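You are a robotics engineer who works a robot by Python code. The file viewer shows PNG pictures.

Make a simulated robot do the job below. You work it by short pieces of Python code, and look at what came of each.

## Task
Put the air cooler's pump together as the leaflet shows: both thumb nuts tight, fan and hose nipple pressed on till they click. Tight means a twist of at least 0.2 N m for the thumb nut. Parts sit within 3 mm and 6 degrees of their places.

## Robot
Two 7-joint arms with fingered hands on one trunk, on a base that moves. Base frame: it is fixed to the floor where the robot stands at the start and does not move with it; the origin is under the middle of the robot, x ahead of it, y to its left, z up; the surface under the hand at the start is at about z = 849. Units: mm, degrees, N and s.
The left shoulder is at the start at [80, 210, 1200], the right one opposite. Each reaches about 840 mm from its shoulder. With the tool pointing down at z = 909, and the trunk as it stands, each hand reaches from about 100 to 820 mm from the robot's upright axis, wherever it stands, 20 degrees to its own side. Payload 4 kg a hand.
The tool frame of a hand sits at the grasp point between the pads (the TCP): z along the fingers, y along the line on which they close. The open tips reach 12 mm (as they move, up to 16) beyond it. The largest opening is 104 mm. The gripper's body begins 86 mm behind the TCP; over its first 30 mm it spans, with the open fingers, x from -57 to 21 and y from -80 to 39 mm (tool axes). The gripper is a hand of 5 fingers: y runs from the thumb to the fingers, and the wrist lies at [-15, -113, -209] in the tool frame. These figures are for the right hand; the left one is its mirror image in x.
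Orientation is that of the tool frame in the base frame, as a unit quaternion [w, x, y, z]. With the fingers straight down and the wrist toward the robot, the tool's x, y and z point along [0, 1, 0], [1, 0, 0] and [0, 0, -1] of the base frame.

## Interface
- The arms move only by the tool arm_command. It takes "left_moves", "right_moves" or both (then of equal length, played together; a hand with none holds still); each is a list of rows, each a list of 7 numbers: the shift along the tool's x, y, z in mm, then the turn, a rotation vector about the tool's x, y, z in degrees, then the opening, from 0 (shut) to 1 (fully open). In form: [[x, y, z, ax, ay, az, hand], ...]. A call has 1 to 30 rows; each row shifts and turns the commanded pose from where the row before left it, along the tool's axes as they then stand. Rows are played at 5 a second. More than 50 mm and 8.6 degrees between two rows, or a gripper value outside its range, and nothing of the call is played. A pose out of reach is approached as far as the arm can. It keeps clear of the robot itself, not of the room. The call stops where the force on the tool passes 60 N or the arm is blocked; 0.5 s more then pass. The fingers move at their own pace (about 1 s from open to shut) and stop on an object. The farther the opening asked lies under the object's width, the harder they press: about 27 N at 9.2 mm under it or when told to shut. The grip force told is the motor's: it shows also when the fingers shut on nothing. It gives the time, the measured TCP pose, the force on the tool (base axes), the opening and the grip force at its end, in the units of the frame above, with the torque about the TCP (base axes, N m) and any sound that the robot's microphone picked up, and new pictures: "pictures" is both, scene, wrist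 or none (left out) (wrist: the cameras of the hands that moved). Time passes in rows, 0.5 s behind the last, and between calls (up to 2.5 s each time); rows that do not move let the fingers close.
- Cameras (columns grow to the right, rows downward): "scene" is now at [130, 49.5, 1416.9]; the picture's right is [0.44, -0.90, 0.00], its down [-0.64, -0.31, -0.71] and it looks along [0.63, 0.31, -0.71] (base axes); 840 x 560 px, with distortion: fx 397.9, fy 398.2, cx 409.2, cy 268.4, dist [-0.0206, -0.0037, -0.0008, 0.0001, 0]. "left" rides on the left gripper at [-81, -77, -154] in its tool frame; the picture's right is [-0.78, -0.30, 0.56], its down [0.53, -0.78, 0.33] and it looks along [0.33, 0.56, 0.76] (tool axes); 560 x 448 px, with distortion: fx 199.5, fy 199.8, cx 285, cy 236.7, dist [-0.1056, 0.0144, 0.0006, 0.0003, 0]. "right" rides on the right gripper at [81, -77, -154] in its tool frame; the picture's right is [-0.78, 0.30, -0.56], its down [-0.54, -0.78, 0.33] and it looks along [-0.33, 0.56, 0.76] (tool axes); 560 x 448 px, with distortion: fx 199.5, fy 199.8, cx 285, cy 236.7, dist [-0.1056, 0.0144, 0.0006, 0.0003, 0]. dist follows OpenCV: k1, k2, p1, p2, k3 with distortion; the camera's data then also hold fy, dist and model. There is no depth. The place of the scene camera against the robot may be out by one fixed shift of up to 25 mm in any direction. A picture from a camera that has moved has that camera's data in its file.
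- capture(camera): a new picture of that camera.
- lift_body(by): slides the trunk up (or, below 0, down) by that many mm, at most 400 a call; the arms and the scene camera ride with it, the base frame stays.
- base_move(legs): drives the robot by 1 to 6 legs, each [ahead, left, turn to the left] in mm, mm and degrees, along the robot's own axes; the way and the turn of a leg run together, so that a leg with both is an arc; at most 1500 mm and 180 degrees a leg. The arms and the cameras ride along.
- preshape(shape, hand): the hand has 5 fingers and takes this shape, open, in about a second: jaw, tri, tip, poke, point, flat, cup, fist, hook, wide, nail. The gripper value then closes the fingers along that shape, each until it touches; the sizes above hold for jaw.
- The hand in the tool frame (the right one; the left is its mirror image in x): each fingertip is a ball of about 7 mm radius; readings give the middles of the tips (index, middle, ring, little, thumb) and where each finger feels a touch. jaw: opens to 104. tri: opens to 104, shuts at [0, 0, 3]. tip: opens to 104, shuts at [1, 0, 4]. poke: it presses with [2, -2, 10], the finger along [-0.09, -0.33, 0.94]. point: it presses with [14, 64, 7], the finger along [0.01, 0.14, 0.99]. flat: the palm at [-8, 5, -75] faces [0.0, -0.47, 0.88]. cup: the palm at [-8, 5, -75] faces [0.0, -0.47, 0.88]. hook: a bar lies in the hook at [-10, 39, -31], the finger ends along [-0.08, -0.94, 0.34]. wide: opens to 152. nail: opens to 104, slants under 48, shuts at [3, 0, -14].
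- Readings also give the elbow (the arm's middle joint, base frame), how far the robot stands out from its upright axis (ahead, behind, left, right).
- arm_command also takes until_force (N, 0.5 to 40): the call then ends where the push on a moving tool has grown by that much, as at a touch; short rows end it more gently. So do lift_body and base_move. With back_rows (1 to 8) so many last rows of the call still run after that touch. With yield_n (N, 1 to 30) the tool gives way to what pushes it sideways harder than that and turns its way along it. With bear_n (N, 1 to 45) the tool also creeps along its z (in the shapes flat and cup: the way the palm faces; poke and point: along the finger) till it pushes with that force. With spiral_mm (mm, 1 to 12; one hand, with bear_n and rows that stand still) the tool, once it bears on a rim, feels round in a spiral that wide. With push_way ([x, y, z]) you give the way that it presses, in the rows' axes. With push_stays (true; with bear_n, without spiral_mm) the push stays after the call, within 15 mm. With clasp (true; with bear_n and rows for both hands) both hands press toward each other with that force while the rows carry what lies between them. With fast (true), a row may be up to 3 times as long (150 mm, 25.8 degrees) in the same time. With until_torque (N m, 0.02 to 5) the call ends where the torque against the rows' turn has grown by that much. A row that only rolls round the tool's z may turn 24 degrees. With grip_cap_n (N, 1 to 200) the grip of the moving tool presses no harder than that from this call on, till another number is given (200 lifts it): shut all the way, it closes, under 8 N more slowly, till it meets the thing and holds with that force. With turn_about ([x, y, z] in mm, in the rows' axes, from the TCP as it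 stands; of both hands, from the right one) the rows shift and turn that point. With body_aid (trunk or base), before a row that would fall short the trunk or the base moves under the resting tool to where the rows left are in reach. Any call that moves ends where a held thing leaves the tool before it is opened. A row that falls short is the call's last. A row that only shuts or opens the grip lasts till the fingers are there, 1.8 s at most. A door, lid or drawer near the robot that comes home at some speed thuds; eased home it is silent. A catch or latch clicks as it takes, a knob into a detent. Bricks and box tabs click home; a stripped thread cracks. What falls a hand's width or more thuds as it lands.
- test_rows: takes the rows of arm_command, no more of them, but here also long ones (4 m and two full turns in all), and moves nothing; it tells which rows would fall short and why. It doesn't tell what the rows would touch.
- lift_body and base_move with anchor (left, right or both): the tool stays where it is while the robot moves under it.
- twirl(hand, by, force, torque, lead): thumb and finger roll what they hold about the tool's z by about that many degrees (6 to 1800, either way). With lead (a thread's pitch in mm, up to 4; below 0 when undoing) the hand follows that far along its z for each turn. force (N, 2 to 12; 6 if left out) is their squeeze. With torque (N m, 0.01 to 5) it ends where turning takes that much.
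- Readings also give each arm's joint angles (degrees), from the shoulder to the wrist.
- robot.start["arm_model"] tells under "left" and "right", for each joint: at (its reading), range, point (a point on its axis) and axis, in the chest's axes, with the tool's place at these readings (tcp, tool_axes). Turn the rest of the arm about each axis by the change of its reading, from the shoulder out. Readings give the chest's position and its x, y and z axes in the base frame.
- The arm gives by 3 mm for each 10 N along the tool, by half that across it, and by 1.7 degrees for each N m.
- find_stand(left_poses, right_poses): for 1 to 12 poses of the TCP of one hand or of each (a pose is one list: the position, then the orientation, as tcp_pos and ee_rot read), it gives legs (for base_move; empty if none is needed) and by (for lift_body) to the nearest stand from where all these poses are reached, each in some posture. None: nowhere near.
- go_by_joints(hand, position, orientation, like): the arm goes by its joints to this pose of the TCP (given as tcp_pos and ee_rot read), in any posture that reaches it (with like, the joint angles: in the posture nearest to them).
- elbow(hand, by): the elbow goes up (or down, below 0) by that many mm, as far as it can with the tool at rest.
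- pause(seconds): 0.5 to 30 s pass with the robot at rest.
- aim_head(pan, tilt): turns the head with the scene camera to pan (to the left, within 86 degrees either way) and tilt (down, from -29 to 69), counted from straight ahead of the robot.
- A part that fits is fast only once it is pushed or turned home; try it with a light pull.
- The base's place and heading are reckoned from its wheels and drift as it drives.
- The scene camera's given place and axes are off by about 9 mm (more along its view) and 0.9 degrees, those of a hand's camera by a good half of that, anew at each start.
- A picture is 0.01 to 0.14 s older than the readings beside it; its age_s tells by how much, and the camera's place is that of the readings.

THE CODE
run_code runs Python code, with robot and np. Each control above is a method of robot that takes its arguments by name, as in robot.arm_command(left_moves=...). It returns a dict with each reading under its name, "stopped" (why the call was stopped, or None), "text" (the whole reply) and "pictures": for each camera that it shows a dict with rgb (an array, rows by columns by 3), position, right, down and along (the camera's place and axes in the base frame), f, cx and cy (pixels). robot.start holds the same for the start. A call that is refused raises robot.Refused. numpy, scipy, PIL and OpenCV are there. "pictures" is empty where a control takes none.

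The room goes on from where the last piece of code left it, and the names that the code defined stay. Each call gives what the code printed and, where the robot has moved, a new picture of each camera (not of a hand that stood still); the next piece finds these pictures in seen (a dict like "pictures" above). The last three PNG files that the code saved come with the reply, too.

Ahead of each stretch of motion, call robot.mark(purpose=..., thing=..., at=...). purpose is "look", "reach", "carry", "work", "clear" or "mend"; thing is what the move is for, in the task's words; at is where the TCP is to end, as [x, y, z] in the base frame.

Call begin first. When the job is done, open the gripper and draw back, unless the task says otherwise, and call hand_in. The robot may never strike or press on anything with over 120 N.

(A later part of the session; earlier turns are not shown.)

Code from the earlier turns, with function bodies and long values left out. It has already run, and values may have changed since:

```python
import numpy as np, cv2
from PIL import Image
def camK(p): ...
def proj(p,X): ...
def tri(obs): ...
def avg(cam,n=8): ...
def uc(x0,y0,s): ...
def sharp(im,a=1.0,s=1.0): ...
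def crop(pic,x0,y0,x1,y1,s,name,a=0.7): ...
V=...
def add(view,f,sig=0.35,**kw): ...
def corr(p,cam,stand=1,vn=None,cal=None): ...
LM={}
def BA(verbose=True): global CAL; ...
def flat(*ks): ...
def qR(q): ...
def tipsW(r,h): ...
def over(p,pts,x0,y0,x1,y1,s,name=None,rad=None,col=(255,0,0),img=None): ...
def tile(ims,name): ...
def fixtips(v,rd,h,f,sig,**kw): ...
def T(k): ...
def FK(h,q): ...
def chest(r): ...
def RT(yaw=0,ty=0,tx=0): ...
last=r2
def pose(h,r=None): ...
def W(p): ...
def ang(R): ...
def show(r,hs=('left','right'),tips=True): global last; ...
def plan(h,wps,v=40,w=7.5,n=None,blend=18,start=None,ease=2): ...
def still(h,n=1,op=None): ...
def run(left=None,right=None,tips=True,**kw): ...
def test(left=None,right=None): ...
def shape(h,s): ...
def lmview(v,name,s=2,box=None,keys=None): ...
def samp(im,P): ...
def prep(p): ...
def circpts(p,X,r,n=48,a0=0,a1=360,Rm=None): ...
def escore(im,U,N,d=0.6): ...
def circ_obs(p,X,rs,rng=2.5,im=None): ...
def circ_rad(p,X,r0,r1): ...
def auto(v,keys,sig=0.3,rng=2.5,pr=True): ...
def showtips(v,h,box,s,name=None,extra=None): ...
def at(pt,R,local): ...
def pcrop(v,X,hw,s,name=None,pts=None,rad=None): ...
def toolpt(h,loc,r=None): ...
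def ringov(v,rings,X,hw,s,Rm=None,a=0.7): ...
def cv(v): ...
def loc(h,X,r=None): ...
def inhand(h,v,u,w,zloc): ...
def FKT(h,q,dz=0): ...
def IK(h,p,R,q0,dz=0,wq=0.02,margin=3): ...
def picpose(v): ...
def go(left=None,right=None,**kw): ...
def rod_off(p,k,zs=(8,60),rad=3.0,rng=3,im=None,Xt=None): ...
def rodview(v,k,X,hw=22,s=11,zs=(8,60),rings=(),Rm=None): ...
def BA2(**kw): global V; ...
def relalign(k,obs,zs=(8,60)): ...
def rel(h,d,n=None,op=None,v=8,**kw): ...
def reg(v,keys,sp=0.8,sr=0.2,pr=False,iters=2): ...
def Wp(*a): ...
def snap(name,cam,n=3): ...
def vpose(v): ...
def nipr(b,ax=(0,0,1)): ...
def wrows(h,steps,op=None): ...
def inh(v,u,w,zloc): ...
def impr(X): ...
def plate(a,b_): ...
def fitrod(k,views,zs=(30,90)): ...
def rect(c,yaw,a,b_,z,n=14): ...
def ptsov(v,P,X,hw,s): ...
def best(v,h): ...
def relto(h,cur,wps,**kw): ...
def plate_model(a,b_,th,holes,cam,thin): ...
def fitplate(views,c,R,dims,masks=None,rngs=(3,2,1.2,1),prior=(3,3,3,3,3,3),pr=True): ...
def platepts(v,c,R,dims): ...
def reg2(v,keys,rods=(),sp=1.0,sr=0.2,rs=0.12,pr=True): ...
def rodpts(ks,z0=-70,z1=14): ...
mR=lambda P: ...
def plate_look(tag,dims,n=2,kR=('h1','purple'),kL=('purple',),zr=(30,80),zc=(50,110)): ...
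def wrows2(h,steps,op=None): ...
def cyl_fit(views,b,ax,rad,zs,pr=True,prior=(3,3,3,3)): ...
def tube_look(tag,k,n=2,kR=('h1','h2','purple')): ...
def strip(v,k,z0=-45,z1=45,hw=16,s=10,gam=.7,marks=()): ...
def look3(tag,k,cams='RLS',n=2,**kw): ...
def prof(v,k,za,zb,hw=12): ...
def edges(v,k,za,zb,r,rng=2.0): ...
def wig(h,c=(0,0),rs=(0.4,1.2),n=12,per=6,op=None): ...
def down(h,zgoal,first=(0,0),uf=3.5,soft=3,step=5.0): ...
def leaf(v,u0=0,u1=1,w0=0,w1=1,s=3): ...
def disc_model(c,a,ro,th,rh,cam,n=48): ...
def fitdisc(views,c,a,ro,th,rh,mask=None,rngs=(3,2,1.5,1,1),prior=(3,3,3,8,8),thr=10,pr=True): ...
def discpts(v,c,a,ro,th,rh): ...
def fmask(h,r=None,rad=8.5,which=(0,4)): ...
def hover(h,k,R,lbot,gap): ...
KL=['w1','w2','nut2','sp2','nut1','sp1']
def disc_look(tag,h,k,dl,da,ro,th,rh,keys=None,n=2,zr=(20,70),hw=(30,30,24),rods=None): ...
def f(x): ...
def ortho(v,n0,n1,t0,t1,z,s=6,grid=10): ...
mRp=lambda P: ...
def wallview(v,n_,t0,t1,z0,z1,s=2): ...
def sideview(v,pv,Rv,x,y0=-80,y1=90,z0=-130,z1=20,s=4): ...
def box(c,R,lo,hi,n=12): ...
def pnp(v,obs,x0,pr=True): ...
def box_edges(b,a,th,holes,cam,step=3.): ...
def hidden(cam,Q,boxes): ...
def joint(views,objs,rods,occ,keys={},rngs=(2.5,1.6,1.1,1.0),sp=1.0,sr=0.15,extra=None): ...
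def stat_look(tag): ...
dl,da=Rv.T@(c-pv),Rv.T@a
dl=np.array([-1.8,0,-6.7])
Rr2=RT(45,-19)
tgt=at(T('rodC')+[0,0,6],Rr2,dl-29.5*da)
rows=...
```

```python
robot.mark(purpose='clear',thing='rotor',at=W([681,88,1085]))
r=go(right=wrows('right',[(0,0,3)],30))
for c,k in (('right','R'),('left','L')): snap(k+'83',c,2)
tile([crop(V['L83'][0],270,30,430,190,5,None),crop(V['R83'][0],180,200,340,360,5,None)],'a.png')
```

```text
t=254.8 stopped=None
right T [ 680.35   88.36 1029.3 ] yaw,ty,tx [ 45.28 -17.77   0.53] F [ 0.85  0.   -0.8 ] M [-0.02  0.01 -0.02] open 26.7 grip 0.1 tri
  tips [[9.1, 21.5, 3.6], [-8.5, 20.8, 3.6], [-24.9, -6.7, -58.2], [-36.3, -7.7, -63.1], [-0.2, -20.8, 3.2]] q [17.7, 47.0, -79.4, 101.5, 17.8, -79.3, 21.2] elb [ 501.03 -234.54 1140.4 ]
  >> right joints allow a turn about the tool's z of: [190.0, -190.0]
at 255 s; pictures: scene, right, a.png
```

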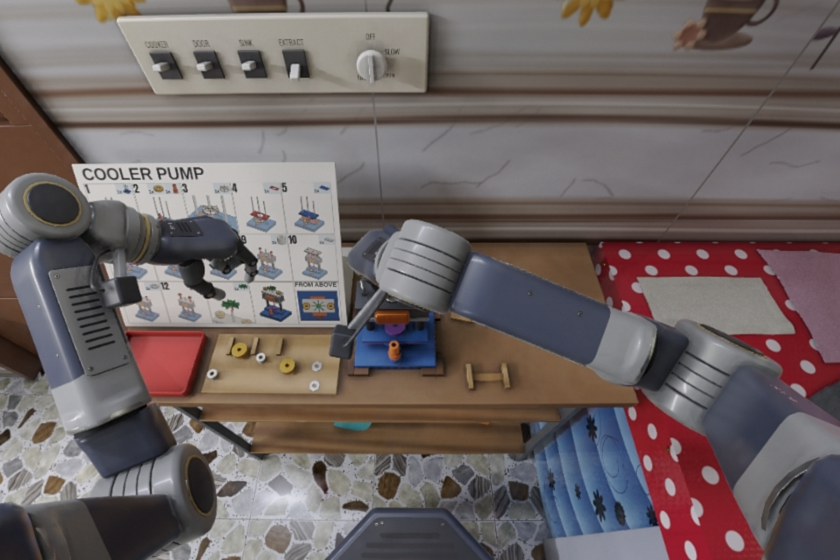

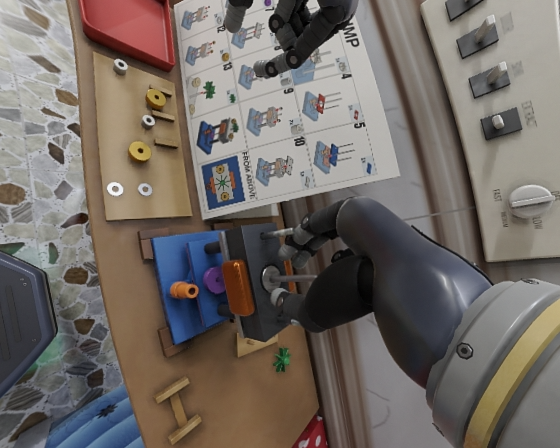

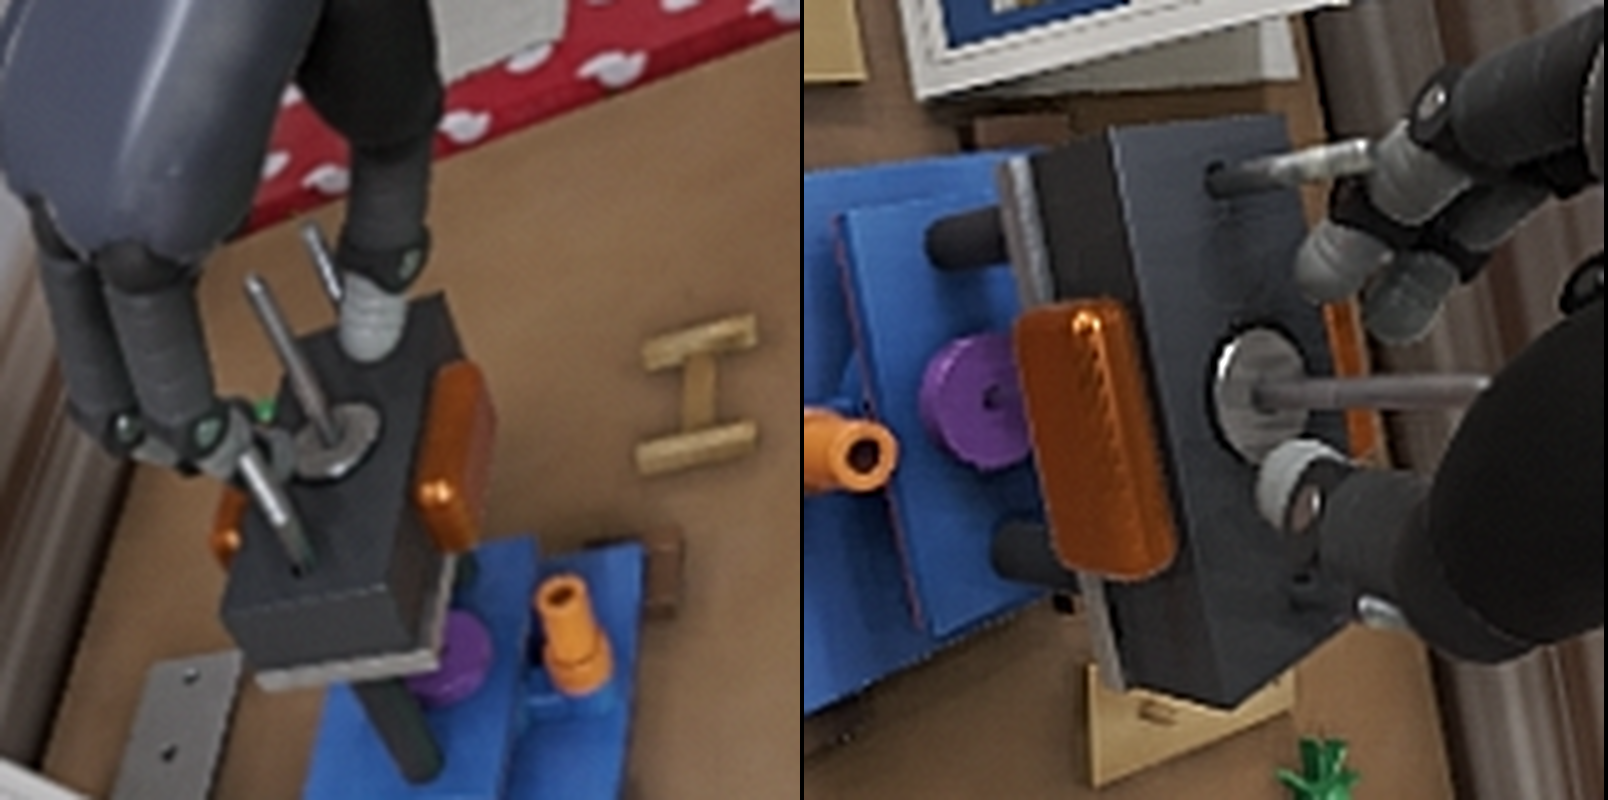

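```python
snap('L84','left',4); reg('L84',KL)
tile([ortho('L84',570,710,175,420,862,6)],'a.png')
sc=[]
for v in V:
    p=cv(v); X=LM['nut1']; u=proj(p,X)[0]; d=X-p['position']; H,Wd=p['rgb'].shape[:2]
    if (d@np.array(p['along']))/np.linalg.norm(d)>0.5 and 20<u[0]<Wd-20 and 20<u[1]<H-20: sc.append((round(float(np.linalg.norm(proj(p,X-[0,0,10])[0]-u)),1),v))
sc.sort(reverse=True); print(sc[:8])
tile([ptsov(v,np.zeros((0,3)),LM['nut1']-[0,0,7],48,8) for s_,v in sc[:2]],'b.png')
print(last['left_joint angles'],last['left_shape'])
```

```text
L84 reg [-0.73  0.23 -0.45  0.04  0.45  0.14] med 0.21 [('w1', 0.8), ('w2', 1.1)]
[(9.6, 'L14'), (9.5, 'L15'), (7.1, 'L3'), (7.0, 'L13'), (6.8, 'L6'), (6.6, 'L5'), (6.2, 'R59'), (5.4, 'R22')]
L14 crop 311 333 8
L15 crop 310 332 8
[22.4, 24.3, 2.2, 99.2, 37.1, -108.0, -58.1] tip
at 255 s; pictures: a.png, b.png
```

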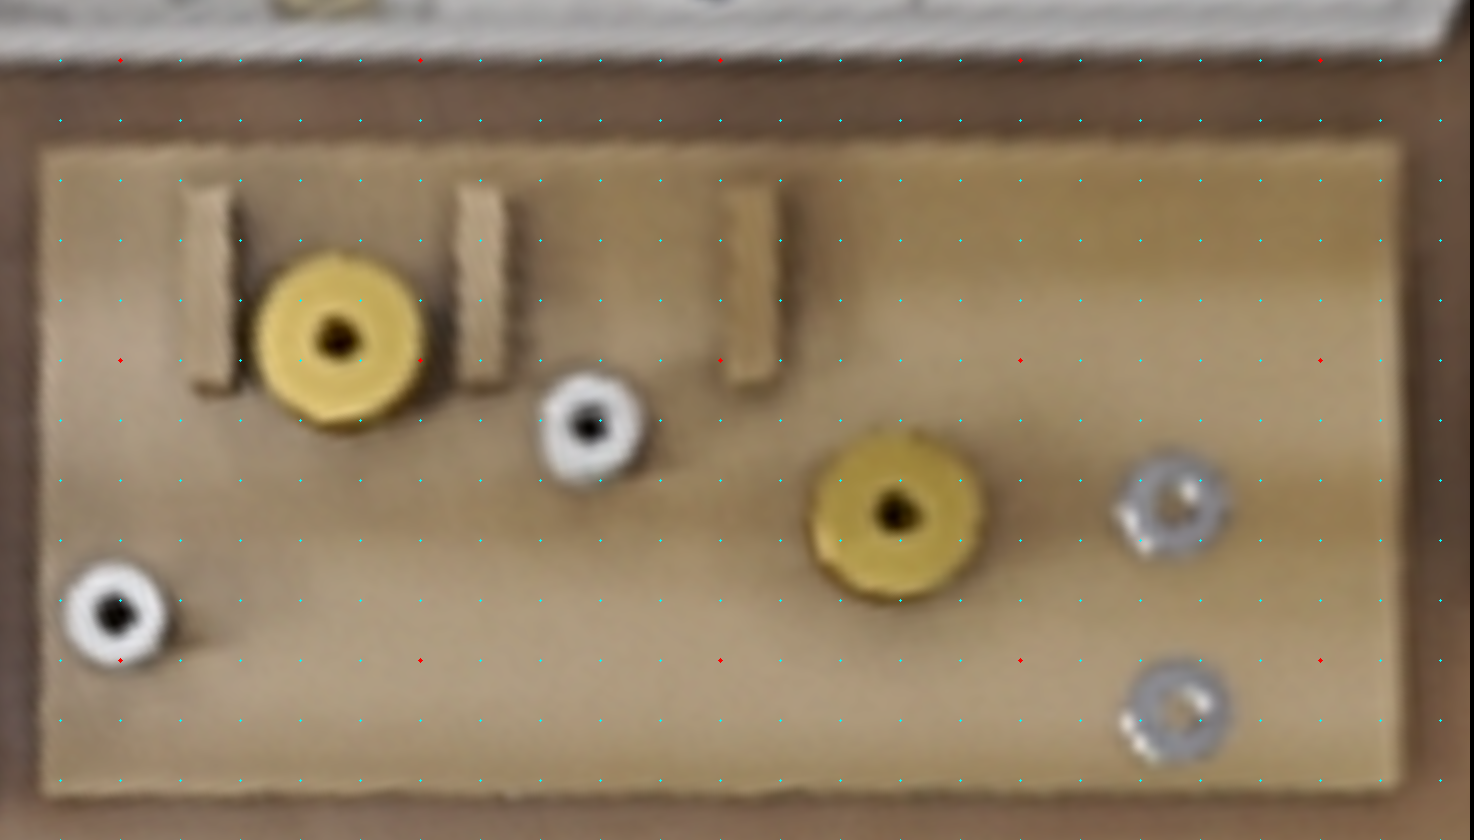

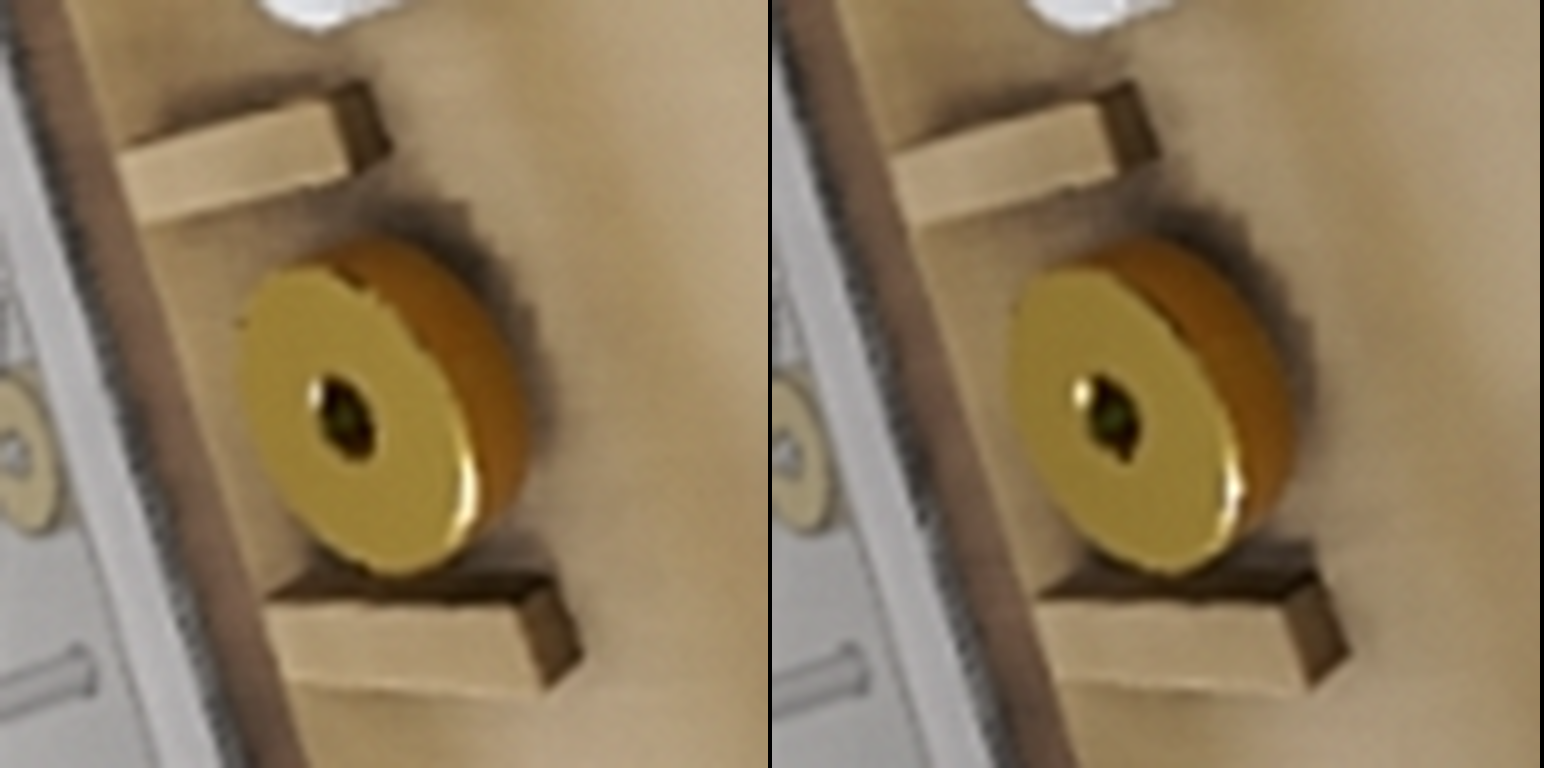

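```python
Rl1=RT(-20); gl=at([637.7,322.1,857.7],Rl1,[-2.5,0,-6.5]); print(gl)
robot.mark(purpose='reach',thing='first white spacer',at=W(gl))
r=shape('left','nail')
p,R=pose('right'); Rob=RT(80); pob=np.array([768.,-115,1025])
rr=plan('right',[([681,88,1062],R,32),([684,80,1092],RT(48,-14),34),([730,-20,1085],RT(65,-6),40),(pob,Rob,40)],v=36,blend=14)
ll=plan('left',[([645,320,940],RT(-26),40),([gl[0],gl[1],895],Rl1,27),([gl[0],gl[1],874],Rl1,27)],n=len(rr),blend=14)
print(len(rr)); r=go(left=ll,right=rr)
snap('L85','left',2); snap('R85','right',3); snap('S85','scene',3)
reg('L85',['nut1','nut2','w1','w2','sp1','sp2']); pv,Rv=vpose('L85'); print(pv,ang(Rv),Rv.T@(T('sp2')-pv))
tile([crop(V['L85'][0],210,200,370,360,5,None),crop(V['R85'][0],130,60,330,260,4,None)],'a.png')
```

```text
[638.56 324.45 851.2 ]
t=255.7 stopped=None
left T [ 675.32  314.15 1040.1 ] yaw,ty,tx [-50.09   0.03  -0.41] F [-0.83 -0.22  0.7 ] M [-0.01 -0.02  0.  ] open 103.9 grip 0.0 nail
  tips [[-0.3, 57.9, 1.6], [9.2, -3.8, -46.7], [24.2, -6.7, -55.6], [36.5, -8.4, -62.5], [-0.1, -58.9, 2.1]] q [22.4, 24.3, 2.2, 99.3, 37.1, -108.0, -58.1] elb [ 394.76  309.05 1070.  ]
11
t=259.0 stopped=None
left T [637.45 324.21 874.6 ] yaw,ty,tx [-20.13   0.     0.16] F [-1.48  0.34  0.  ] M [0.05 0.01 0.03] open 27.3 grip 0.3 nail
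  tips [[-1.7, 19.9, -13.8], [9.2, -3.8, -46.7], [24.2, -6.7, -55.6], [36.3, -7.1, -61.7], [-2.8, -20.8, -15.2]] q [20.3, -3.4, 3.6, 96.0, 27.3, -66.8, -49.4] elb [ 263.58  258.07 1050.6 ]
right T [ 770.31 -114.02 1024.1 ] yaw,ty,tx [79.99  0.09 -0.24] F [-0.46 -0.36 -0.5 ] M [ 0.06  0.02 -0.02] open 39.7 grip 0.0 tri
  tips [[8.4, 26.8, 3.9], [-8.9, 27.1, 3.6], [-24.9, -7.4, -55.2], [-36.4, -7.8, -61.5], [-0.4, -27.2, 3.7]] q [38.8, 57.2, -61.0, 65.0, 81.6, -82.0, -65.4] elb [ 481.31 -319.18 1181.9 ]
  >> left joints allow a turn about the tool's z of: [170.0, -220.0]
  >> right joints allow a turn about the tool's z of: [150.0, -100.0]
L85 reg [-1.2   0.59  0.47  0.05  0.01  0.17] med 0.39 [('nut1', 5.7)]
[636.4  325.21 875.09] [-20.08   0.18   0.26] [-2.53  2.28  5.43]
at 259 s; pictures: scene, right, left, a.png
```

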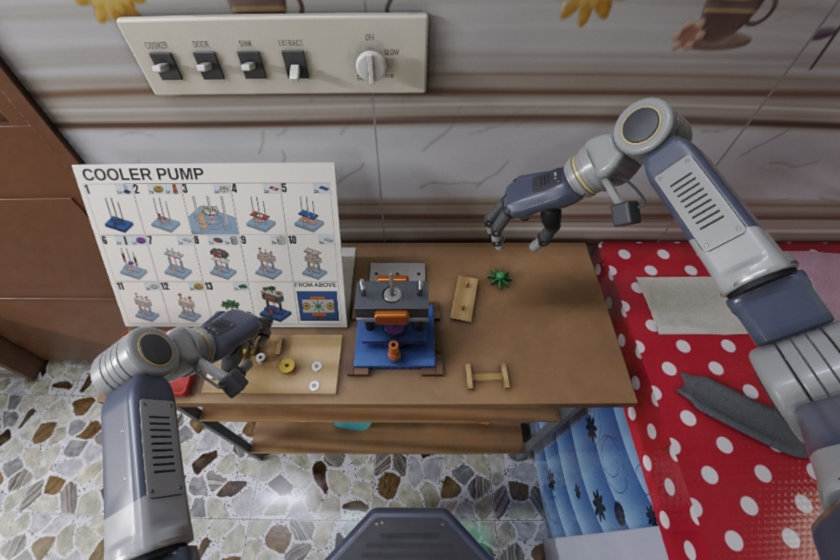

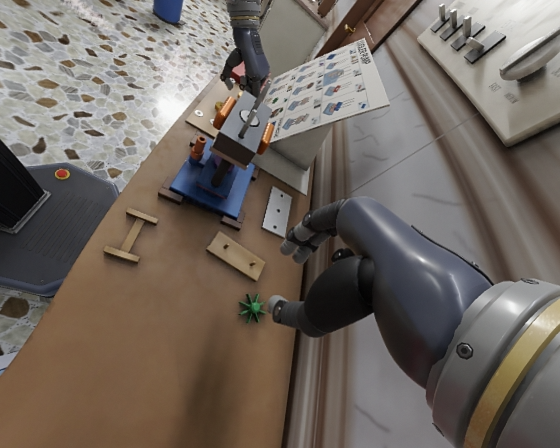

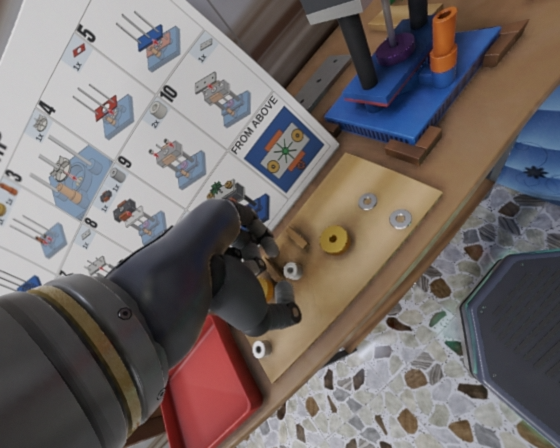

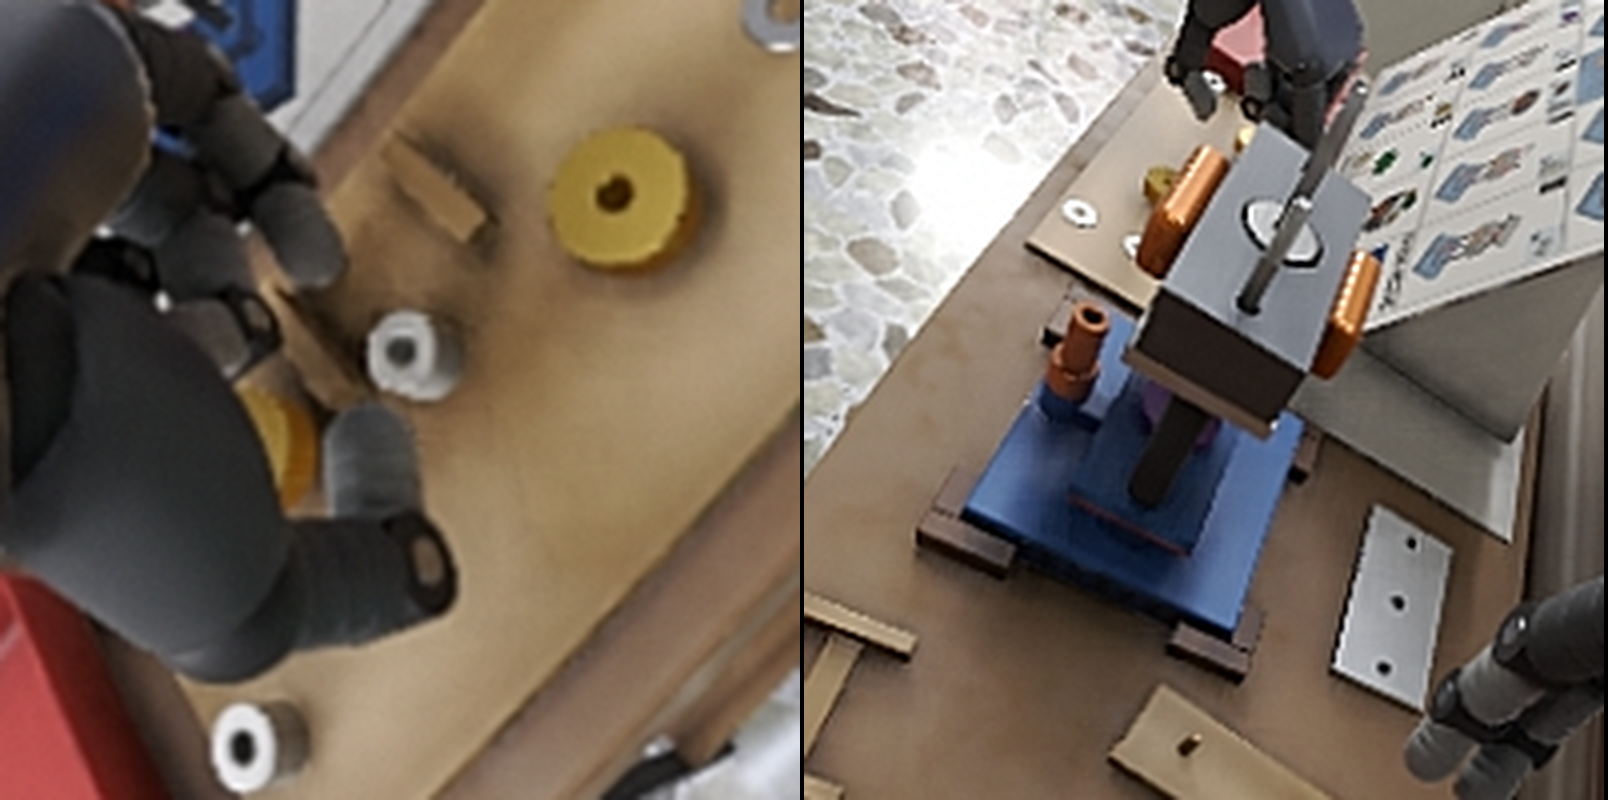

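```python
def nail_pick(h,pv,Rv,X,xl,zs,cap=5,lift=(5,8,8)):
    l=Rv.T@(X-pv); d=Rv@np.array([l[0]-xl,l[1]+0.4,0]); dz=.5*(pv[2]+pose(h)[0][2])-(zs-6.5+3.5)
    go(**{h:wrows(h,[(d[0]*.7,d[1]*.7,-dz*.3),(d[0]*.3,d[1]*.3,-dz*.4),(0,0,-dz*.3)])},tips=False)
    run(**{h:still(h,4)},bear_n=3,tips=False)
    run(**{h:still(h,1,0)},bear_n=3,grip_cap_n=cap)
    return go(**{h:wrows(h,[(0,0,z) for z in lift])})
r=nail_pick('left',pv,Rv,T('sp2'),-2.5,857.7,cap=5)
snap('L86','left',3)
Image.fromarray(crop(V['L86'][0],235,220,335,320,8,None)).save('a.png')
```

```text
t=260.0 stopped=None
left T [639.27 322.79 853.8 ] yaw,ty,tx [-20.29   0.     0.16] F [ 0.08 -0.35  0.3 ] M [ 0.01 -0.04  0.01] open 27.3 grip 0.0 nail
  >> left joints allow a turn about the tool's z of: [160.0, -210.0]
t=261.3 stopped=None
left T [640.74 323.31 848.  ] yaw,ty,tx [-20.13   0.     0.16] F [-0.2  -0.25  1.5 ] M [-0.01  0.    0.  ] open 27.0 grip 0.0 nail
  >> left_mean force: [-0.03, 0.1, 0.2]
  >> left_touch: [[-6.4, 16.4, -6.2], -, -, -, -]
  >> right_mean force: [-0.06, -0.2, 0.14]
  >> left joints allow a turn about the tool's z of: [160.0, -210.0]
t=262.8 stopped=None
left T [641.01 323.74 847.9 ] yaw,ty,tx [-20.13   0.     0.16] F [ 0.53 -0.3   2.8 ] M [-0.01 -0.01 -0.04] open 11.1 grip 4.6 nail
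  tips [[-3.4, 12.1, -13.5], [9.2, -3.8, -52.2], [24.9, -7.4, -60.0], [36.1, -8.4, -66.2], [-2.1, -14.0, -14.8]] q [20.1, -3.2, 3.5, 90.9, 28.4, -62.2, -51.7] elb [ 260.18  256.67 1050.9 ]
  >> left_touch: [[-5.3, 10.2, -11.2], -, -, -, [-2.9, -8.5, -14.2]]
  >> left joints allow a turn about the tool's z of: [160.0, -210.0]
t=263.9 stopped=None
left T [639.88 322.99 868.8 ] yaw,ty,tx [-20.13   0.08   0.24] F [-0.07 -0.19  0.2 ] M [-0.04  0.    0.04] open 10.6 grip 5.3 nail
  tips [[-3.4, 12.1, -13.5], [9.0, -2.4, -56.7], [24.9, -5.6, -63.0], [35.9, -6.4, -69.1], [-2.1, -14.0, -14.8]] q [20.0, -3.2, 3.6, 94.7, 27.4, -65.6, -49.7] elb [ 264.45  254.12 1050.3 ]
  >> left_touch: [[-3.6, 6.3, -13.1], -, -, -, [-3.0, -8.1, -15.2]]
  >> left joints allow a turn about the tool's z of: [170.0, -220.0]
at 264 s; pictures: scene, left, a.png
```

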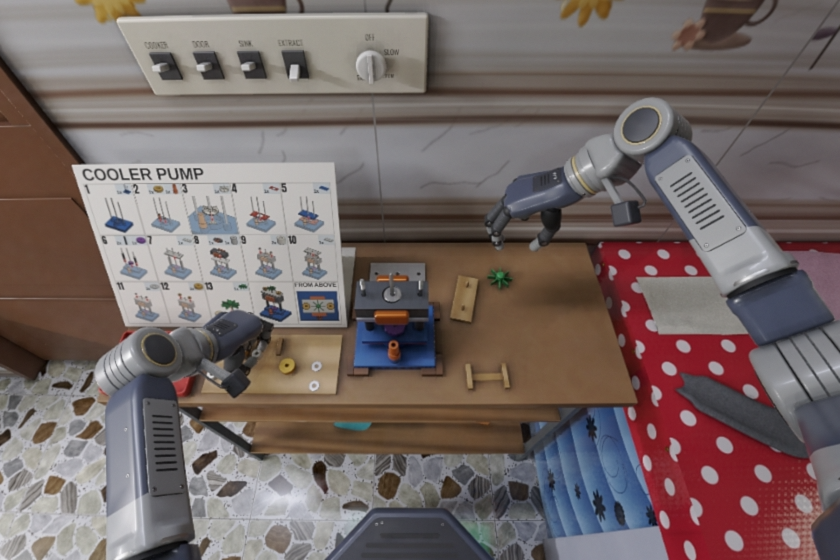

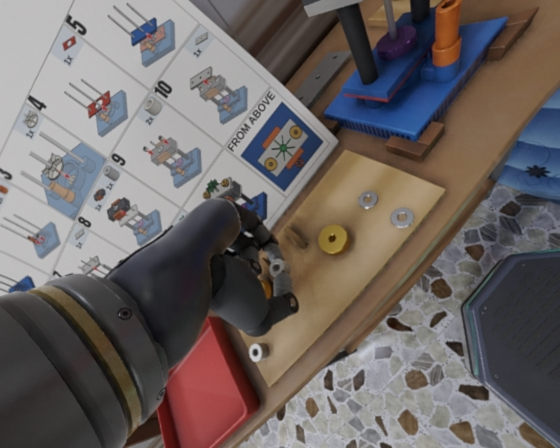

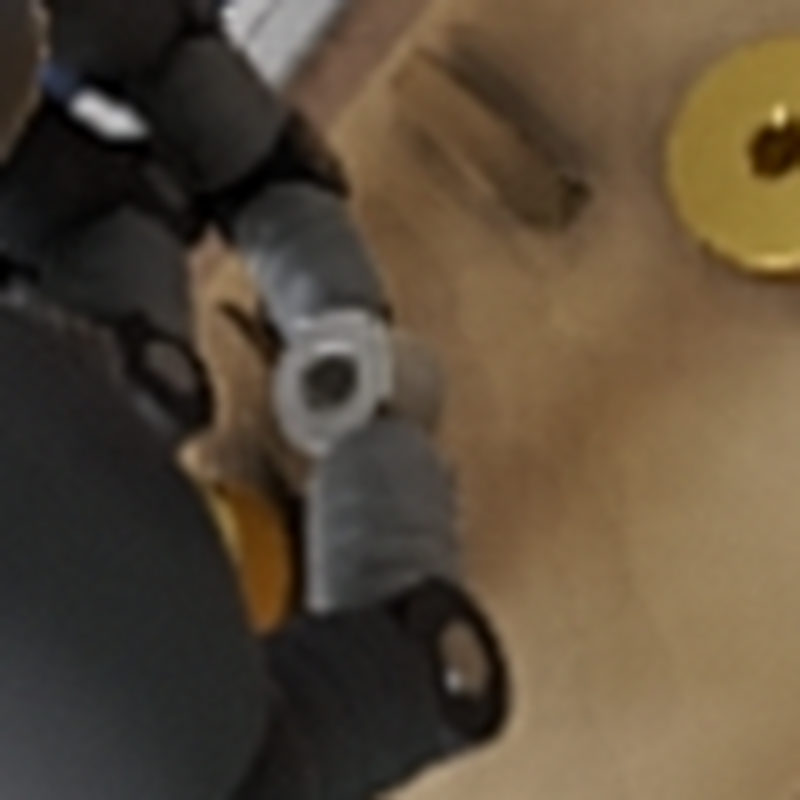

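```python
reg('L86',['nut2','w1','w2','sp1']); pv,Rv=vpose('L86')
u_=uc(235,220,8)(333,380); print([inh('L86',*u_,z) for z in (-19,-21)])
m=fmask('left',rad=7.5)
c,a=fitdisc(['L86'],pv+Rv@inh('L86',*u_,-20),[0,0,1],8,12,3.3,m,rngs=(1.5,1,1),prior=(1,1,.5,5,5),thr=6)
dl,da=Rv.T@(c-pv),Rv.T@a; print(dl,da)
tile([ptsov('L86',discpts('L86',c,a,8,12,3.3),Wp(*c)-[0,0,5],22,18)],'a.png')
Rl2=RT(-45); tgt=at(T('rodR')+[0.5,-0.3,7],Rl2,dl-12*da); print(tgt)
rows=plan('left',[([636,300,1000],RT(-24)),([655,190,1090],RT(-36)),([tgt[0]-5,tgt[1]+14,1088],Rl2),(tgt+[0,0,8],Rl2),(tgt,Rl2)],v=38,blend=14)
test(left=rows)
```

```text
L86 reg [-1.67  0.36 -0.01 -0.03  0.08  0.19] med 0.28 []
[array([ -2.92,  -0.4 , -19.  ]), array([ -4.07,  -1.53, -21.  ])]
disc top [636.93 322.15 888.71] lean n,t [-0.7  -2.67] [64] med 0.19
[ -3.22  -0.87 -19.96] [-0.04 -0.   -1.  ]
L86 crop 257 246 18
[ 687.91   45.09 1042.47]
15 rows: every row is in reach
left fingertips at the last pose, as now bent (base frame): [[638.0, 275.0, 1058.0], [629.0, 293.0, 1101.0], [633.0, 309.0, 1107.0], [638.0, 319.0, 1113.0], [615.0, 287.0, 1059.0]]
at 264 s; pictures: scene, a.png
```

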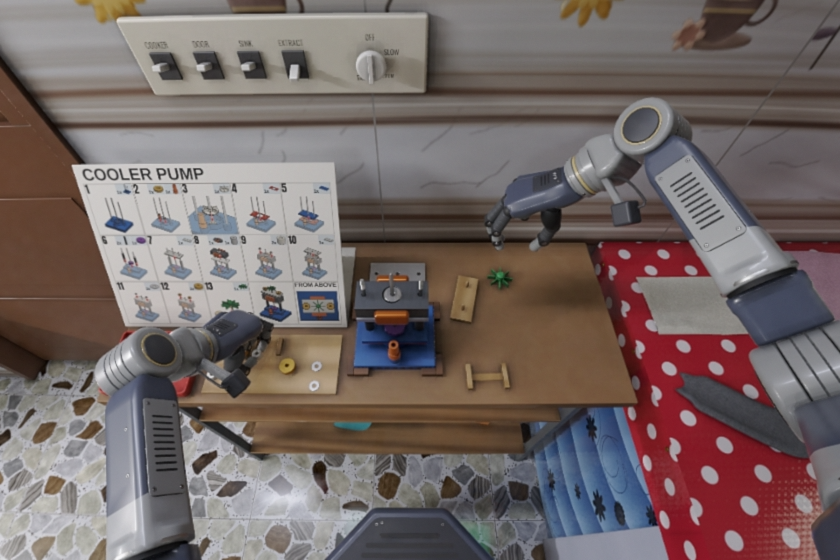

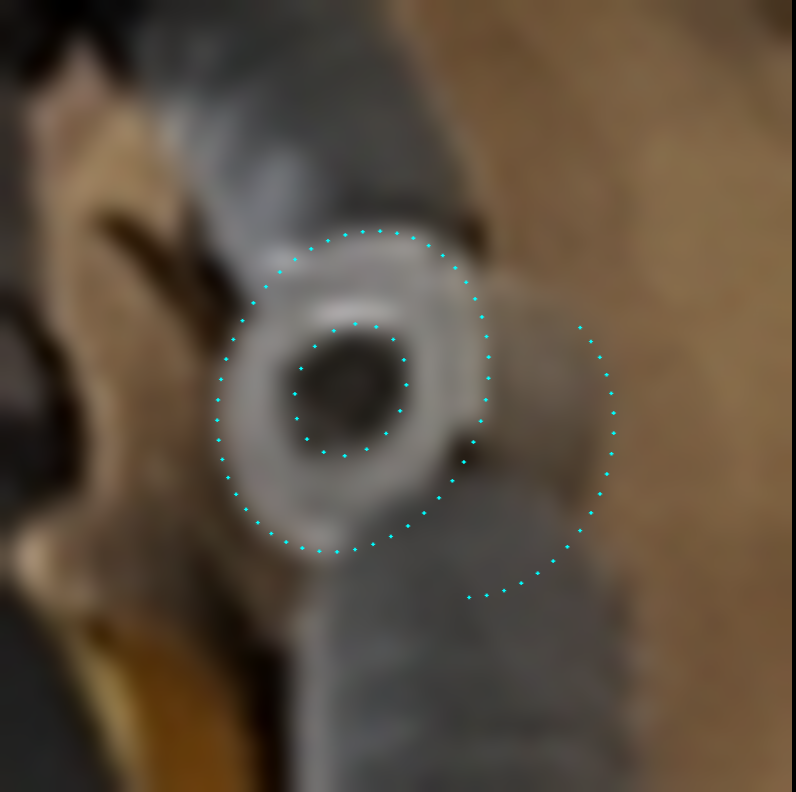

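```python
robot.mark(purpose='carry',thing='first white spacer onto the right stud',at=W([tgt[0],tgt[1],998]))
r=go(left=rows)
look3('87','rodR',cams='LRS',z0=-40,z1=35,hw=16,s=15)
```

```text
t=268.0 stopped=None
left T [ 687.56   47.89 1044.9 ] yaw,ty,tx [-44.79  -0.03  -0.25] F [-0.39  1.53 -0.3 ] M [ 0.03  0.01 -0.03] open 10.5 grip 5.1 nail
  tips [[-3.4, 12.1, -13.5], [9.0, -2.4, -56.7], [24.9, -5.6, -63.0], [35.9, -6.4, -69.1], [-2.1, -14.0, -14.8]] q [-9.6, 25.3, -16.3, 99.8, 17.9, -87.6, -13.3] elb [ 405.91  257.4  1069.4 ]
  >> left_touch: [[-3.4, 7.1, -14.0], -, -, -, [-3.5, -7.7, -15.2]]
  >> left joints allow a turn about the tool's z of: [180.0, -200.0]
L87 right of picture = (n,t) [-0.01 -1.  ]
R87 right of picture = (n,t) [ 1.   -0.03]
S87 right of picture = (n,t) [-0.03 -1.  ]
at 268 s; pictures: scene, left, a.png
```

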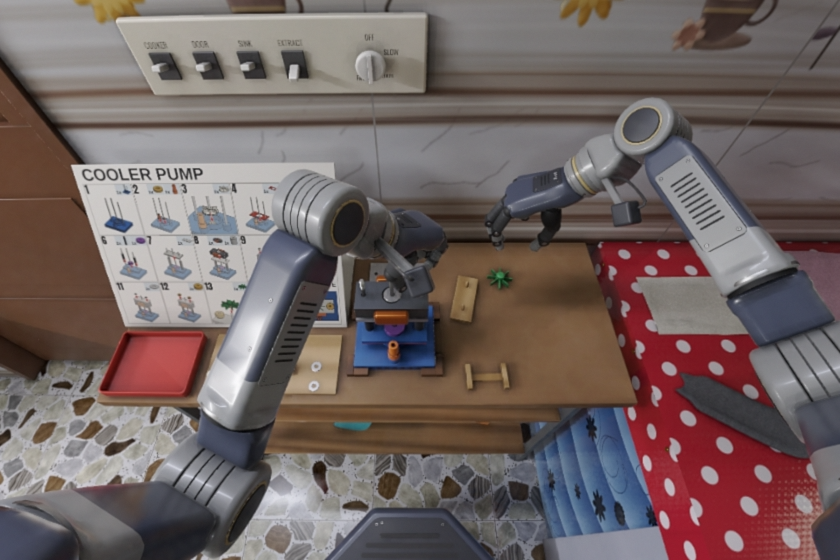

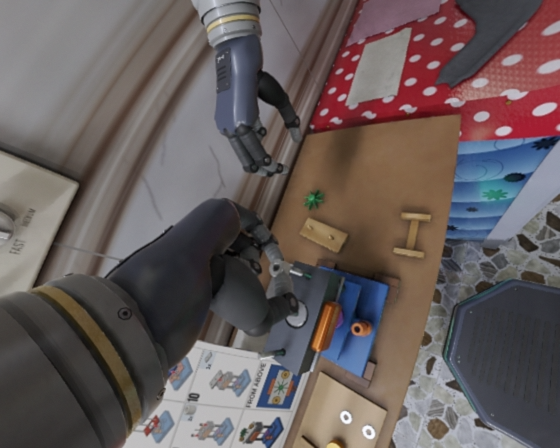

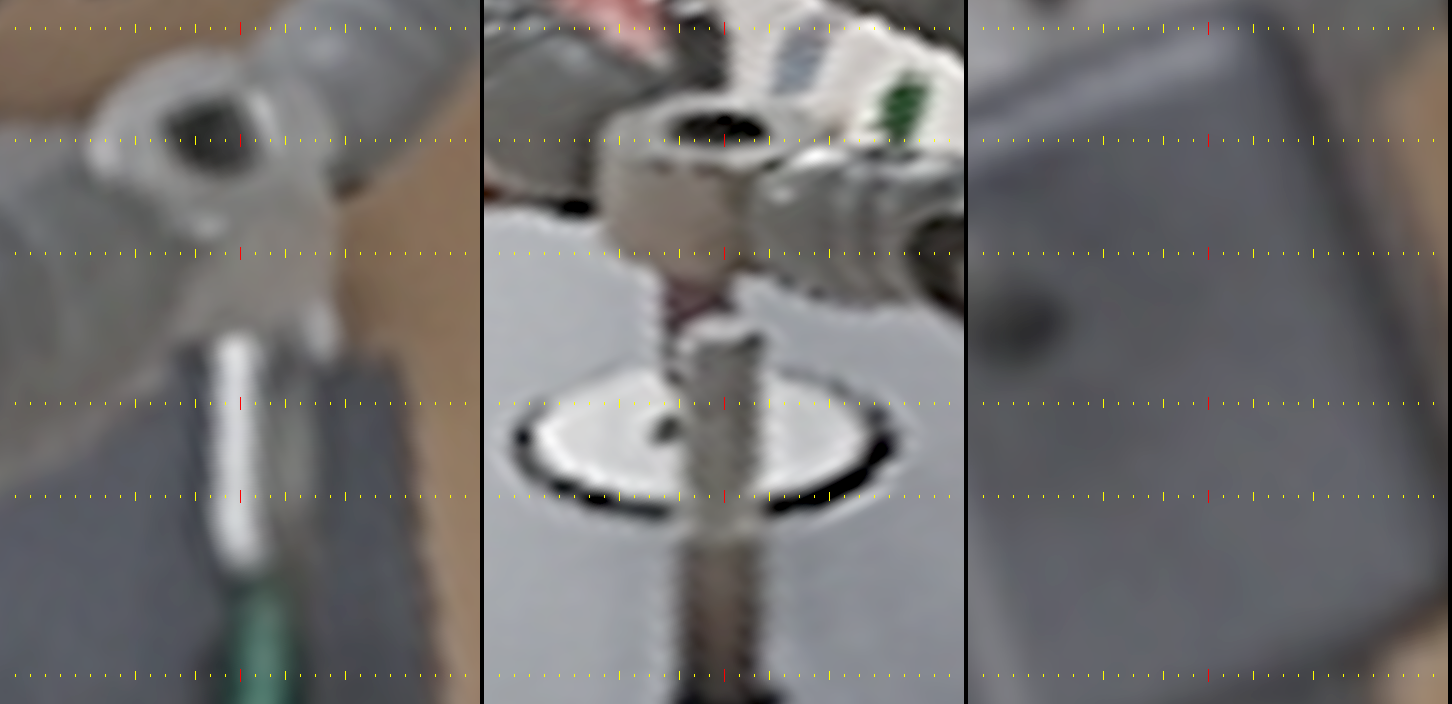

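```python
r=go(left=wrows('left',[(0,-2.5,-4),(0,-0.85,-3)]),tips=False)
look3('88','rodR',cams='LR',z0=-40,z1=30,hw=16,s=18)
```

```text
t=268.7 stopped=None
left T [ 686.27   43.57 1036.6 ] yaw,ty,tx [-44.95   0.03  -0.16] F [-0.5   0.08 -0.1 ] M [-0.02  0.02  0.  ] open 10.5 grip 4.6 nail
  >> left_touch: [[-4.5, 6.9, -14.4], -, -, -, [-1.9, -7.8, -15.0]]
  >> left joints allow a turn about the tool's z of: [170.0, -200.0]
L88 right of picture = (n,t) [ 0.03 -1.  ]
R88 right of picture = (n,t) [ 1.   -0.03]
at 269 s; pictures: scene, left, a.png
```

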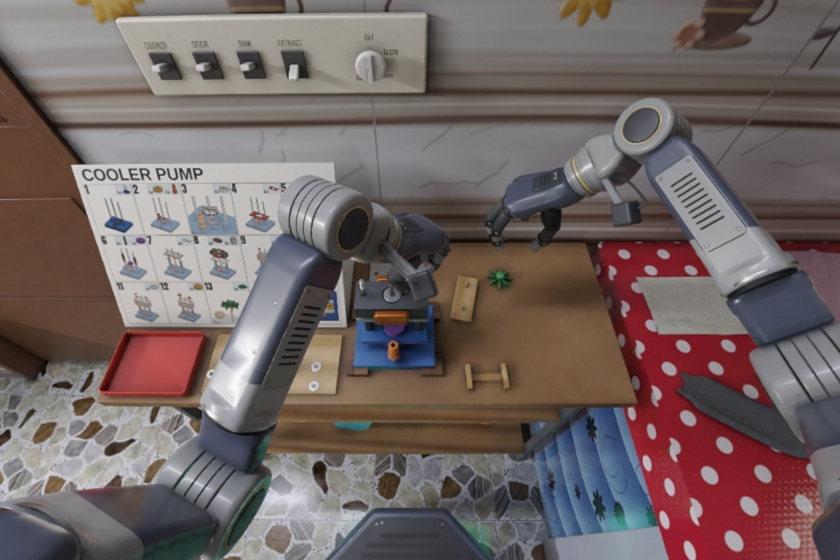

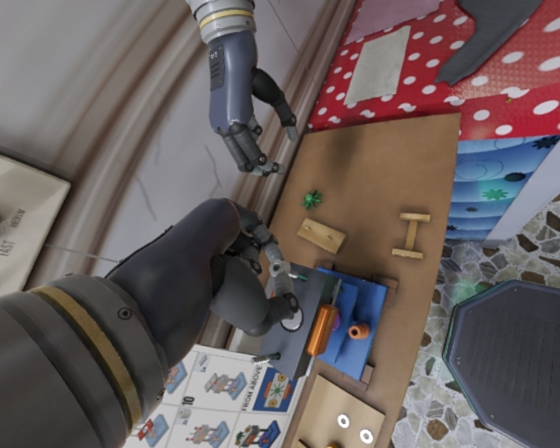

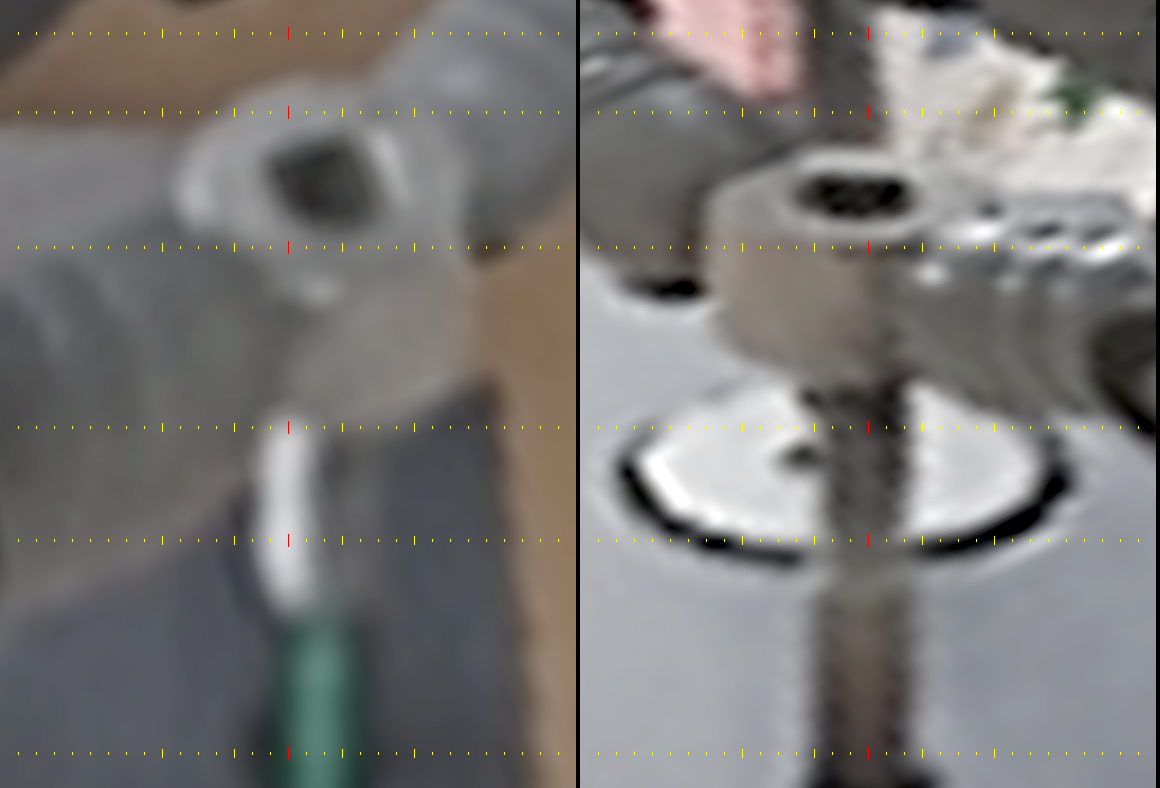

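```python
r=down('left',999.5,(0.4,0.25),uf=3,step=4)
```

```text
t=271.4 stopped=None
left T [ 688.24   41.98 1000.8 ] yaw,ty,tx [-44.85   0.03  -0.16] F [-0.03  1.08  0.1 ] M [-0.   -0.01  0.01] open 10.4 grip 5.4 nail
  >> left_touch: [[-4.1, 5.9, -12.8], -, -, -, [-3.0, -9.3, -15.0]]
  >> left joints allow a turn about the tool's z of: [170.0, -190.0]
at 271 s; pictures: scene, left
```

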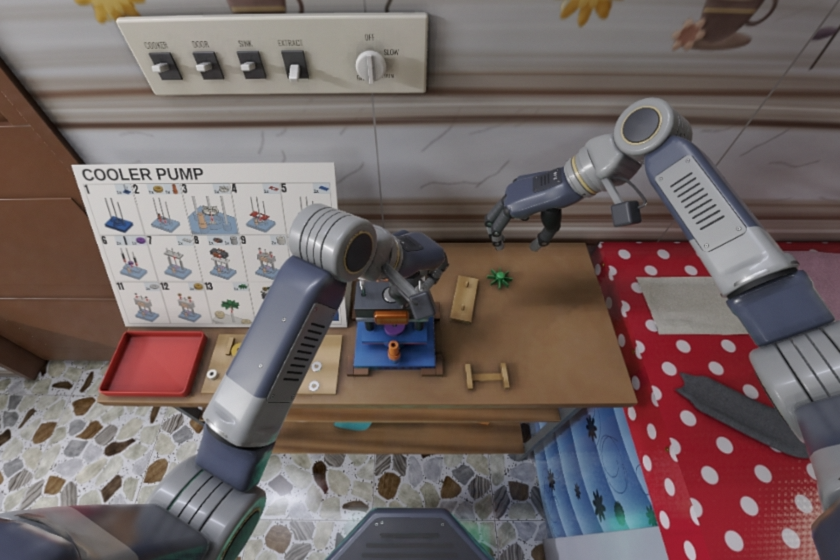

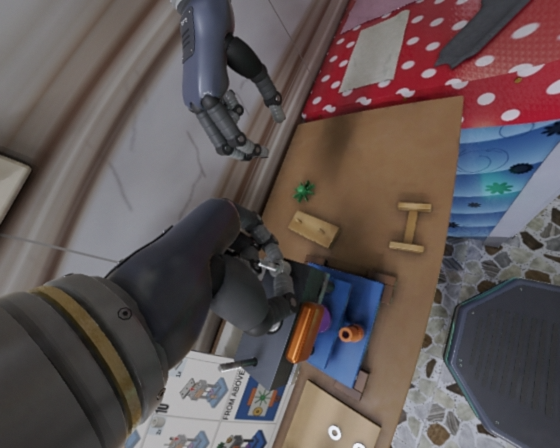

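```python
robot.mark(purpose='clear',thing='first white spacer',at=W([688,43,1075]))
r=go(left=wrows('left',[(0,0.2,0)],27),tips=False)
Rl1=RT(-26); gl=at([606.5,398.7,857.7],Rl1,[-2.5,0,-6.5])
robot.mark(purpose='reach',thing='second white spacer',at=W(gl))
p,R=pose('left')
ll=plan('left',[([688,43,1050],R),([684,52,1085],R),([650,200,1075],RT(-35)),([612,380,940],Rl1),([gl[0],gl[1],895],Rl1),([gl[0],gl[1],874],Rl1)],v=42,blend=14)
print(len(ll)); r=go(left=ll,tips=False)
snap('L89','left',2); snap('R89','right',2)
reg('L89',['nut1','nut2','w1','w2','sp1']); pv,Rv=vpose('L89'); print(pv,ang(Rv),Rv.T@(T('sp1')-pv))
tile([crop(V['L89'][0],210,200,370,360,5,None),crop(V['R89'][0],190,70,310,190,6,None)],'a.png')
```

```text
t=272.9 stopped=None
left T [ 688.51   42.41 1000.5 ] yaw,ty,tx [-44.85   0.03  -0.16] F [ 0.49 -0.4  -0.3 ] M [-0.   -0.01  0.01] open 26.3 grip 0.1 nail
  >> left joints allow a turn about the tool's z of: [170.0, -190.0]
15
t=277.0 stopped=None
left T [606.69 401.43 873.2 ] yaw,ty,tx [-26.13   0.07   0.25] F [0.2  0.25 0.2 ] M [-0.02  0.02  0.01] open 26.3 grip 0.1 nail
  >> left joints allow a turn about the tool's z of: [160.0, -250.0]
L89 reg [-2.44 -0.04  1.33 -0.26  0.02  0.26] med 0.23 []
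[605.75 402.65 873.01] [-25.91  -0.07   0.16] [-3.22  2.42  3.27]
at 277 s; pictures: scene, left, a.png
```

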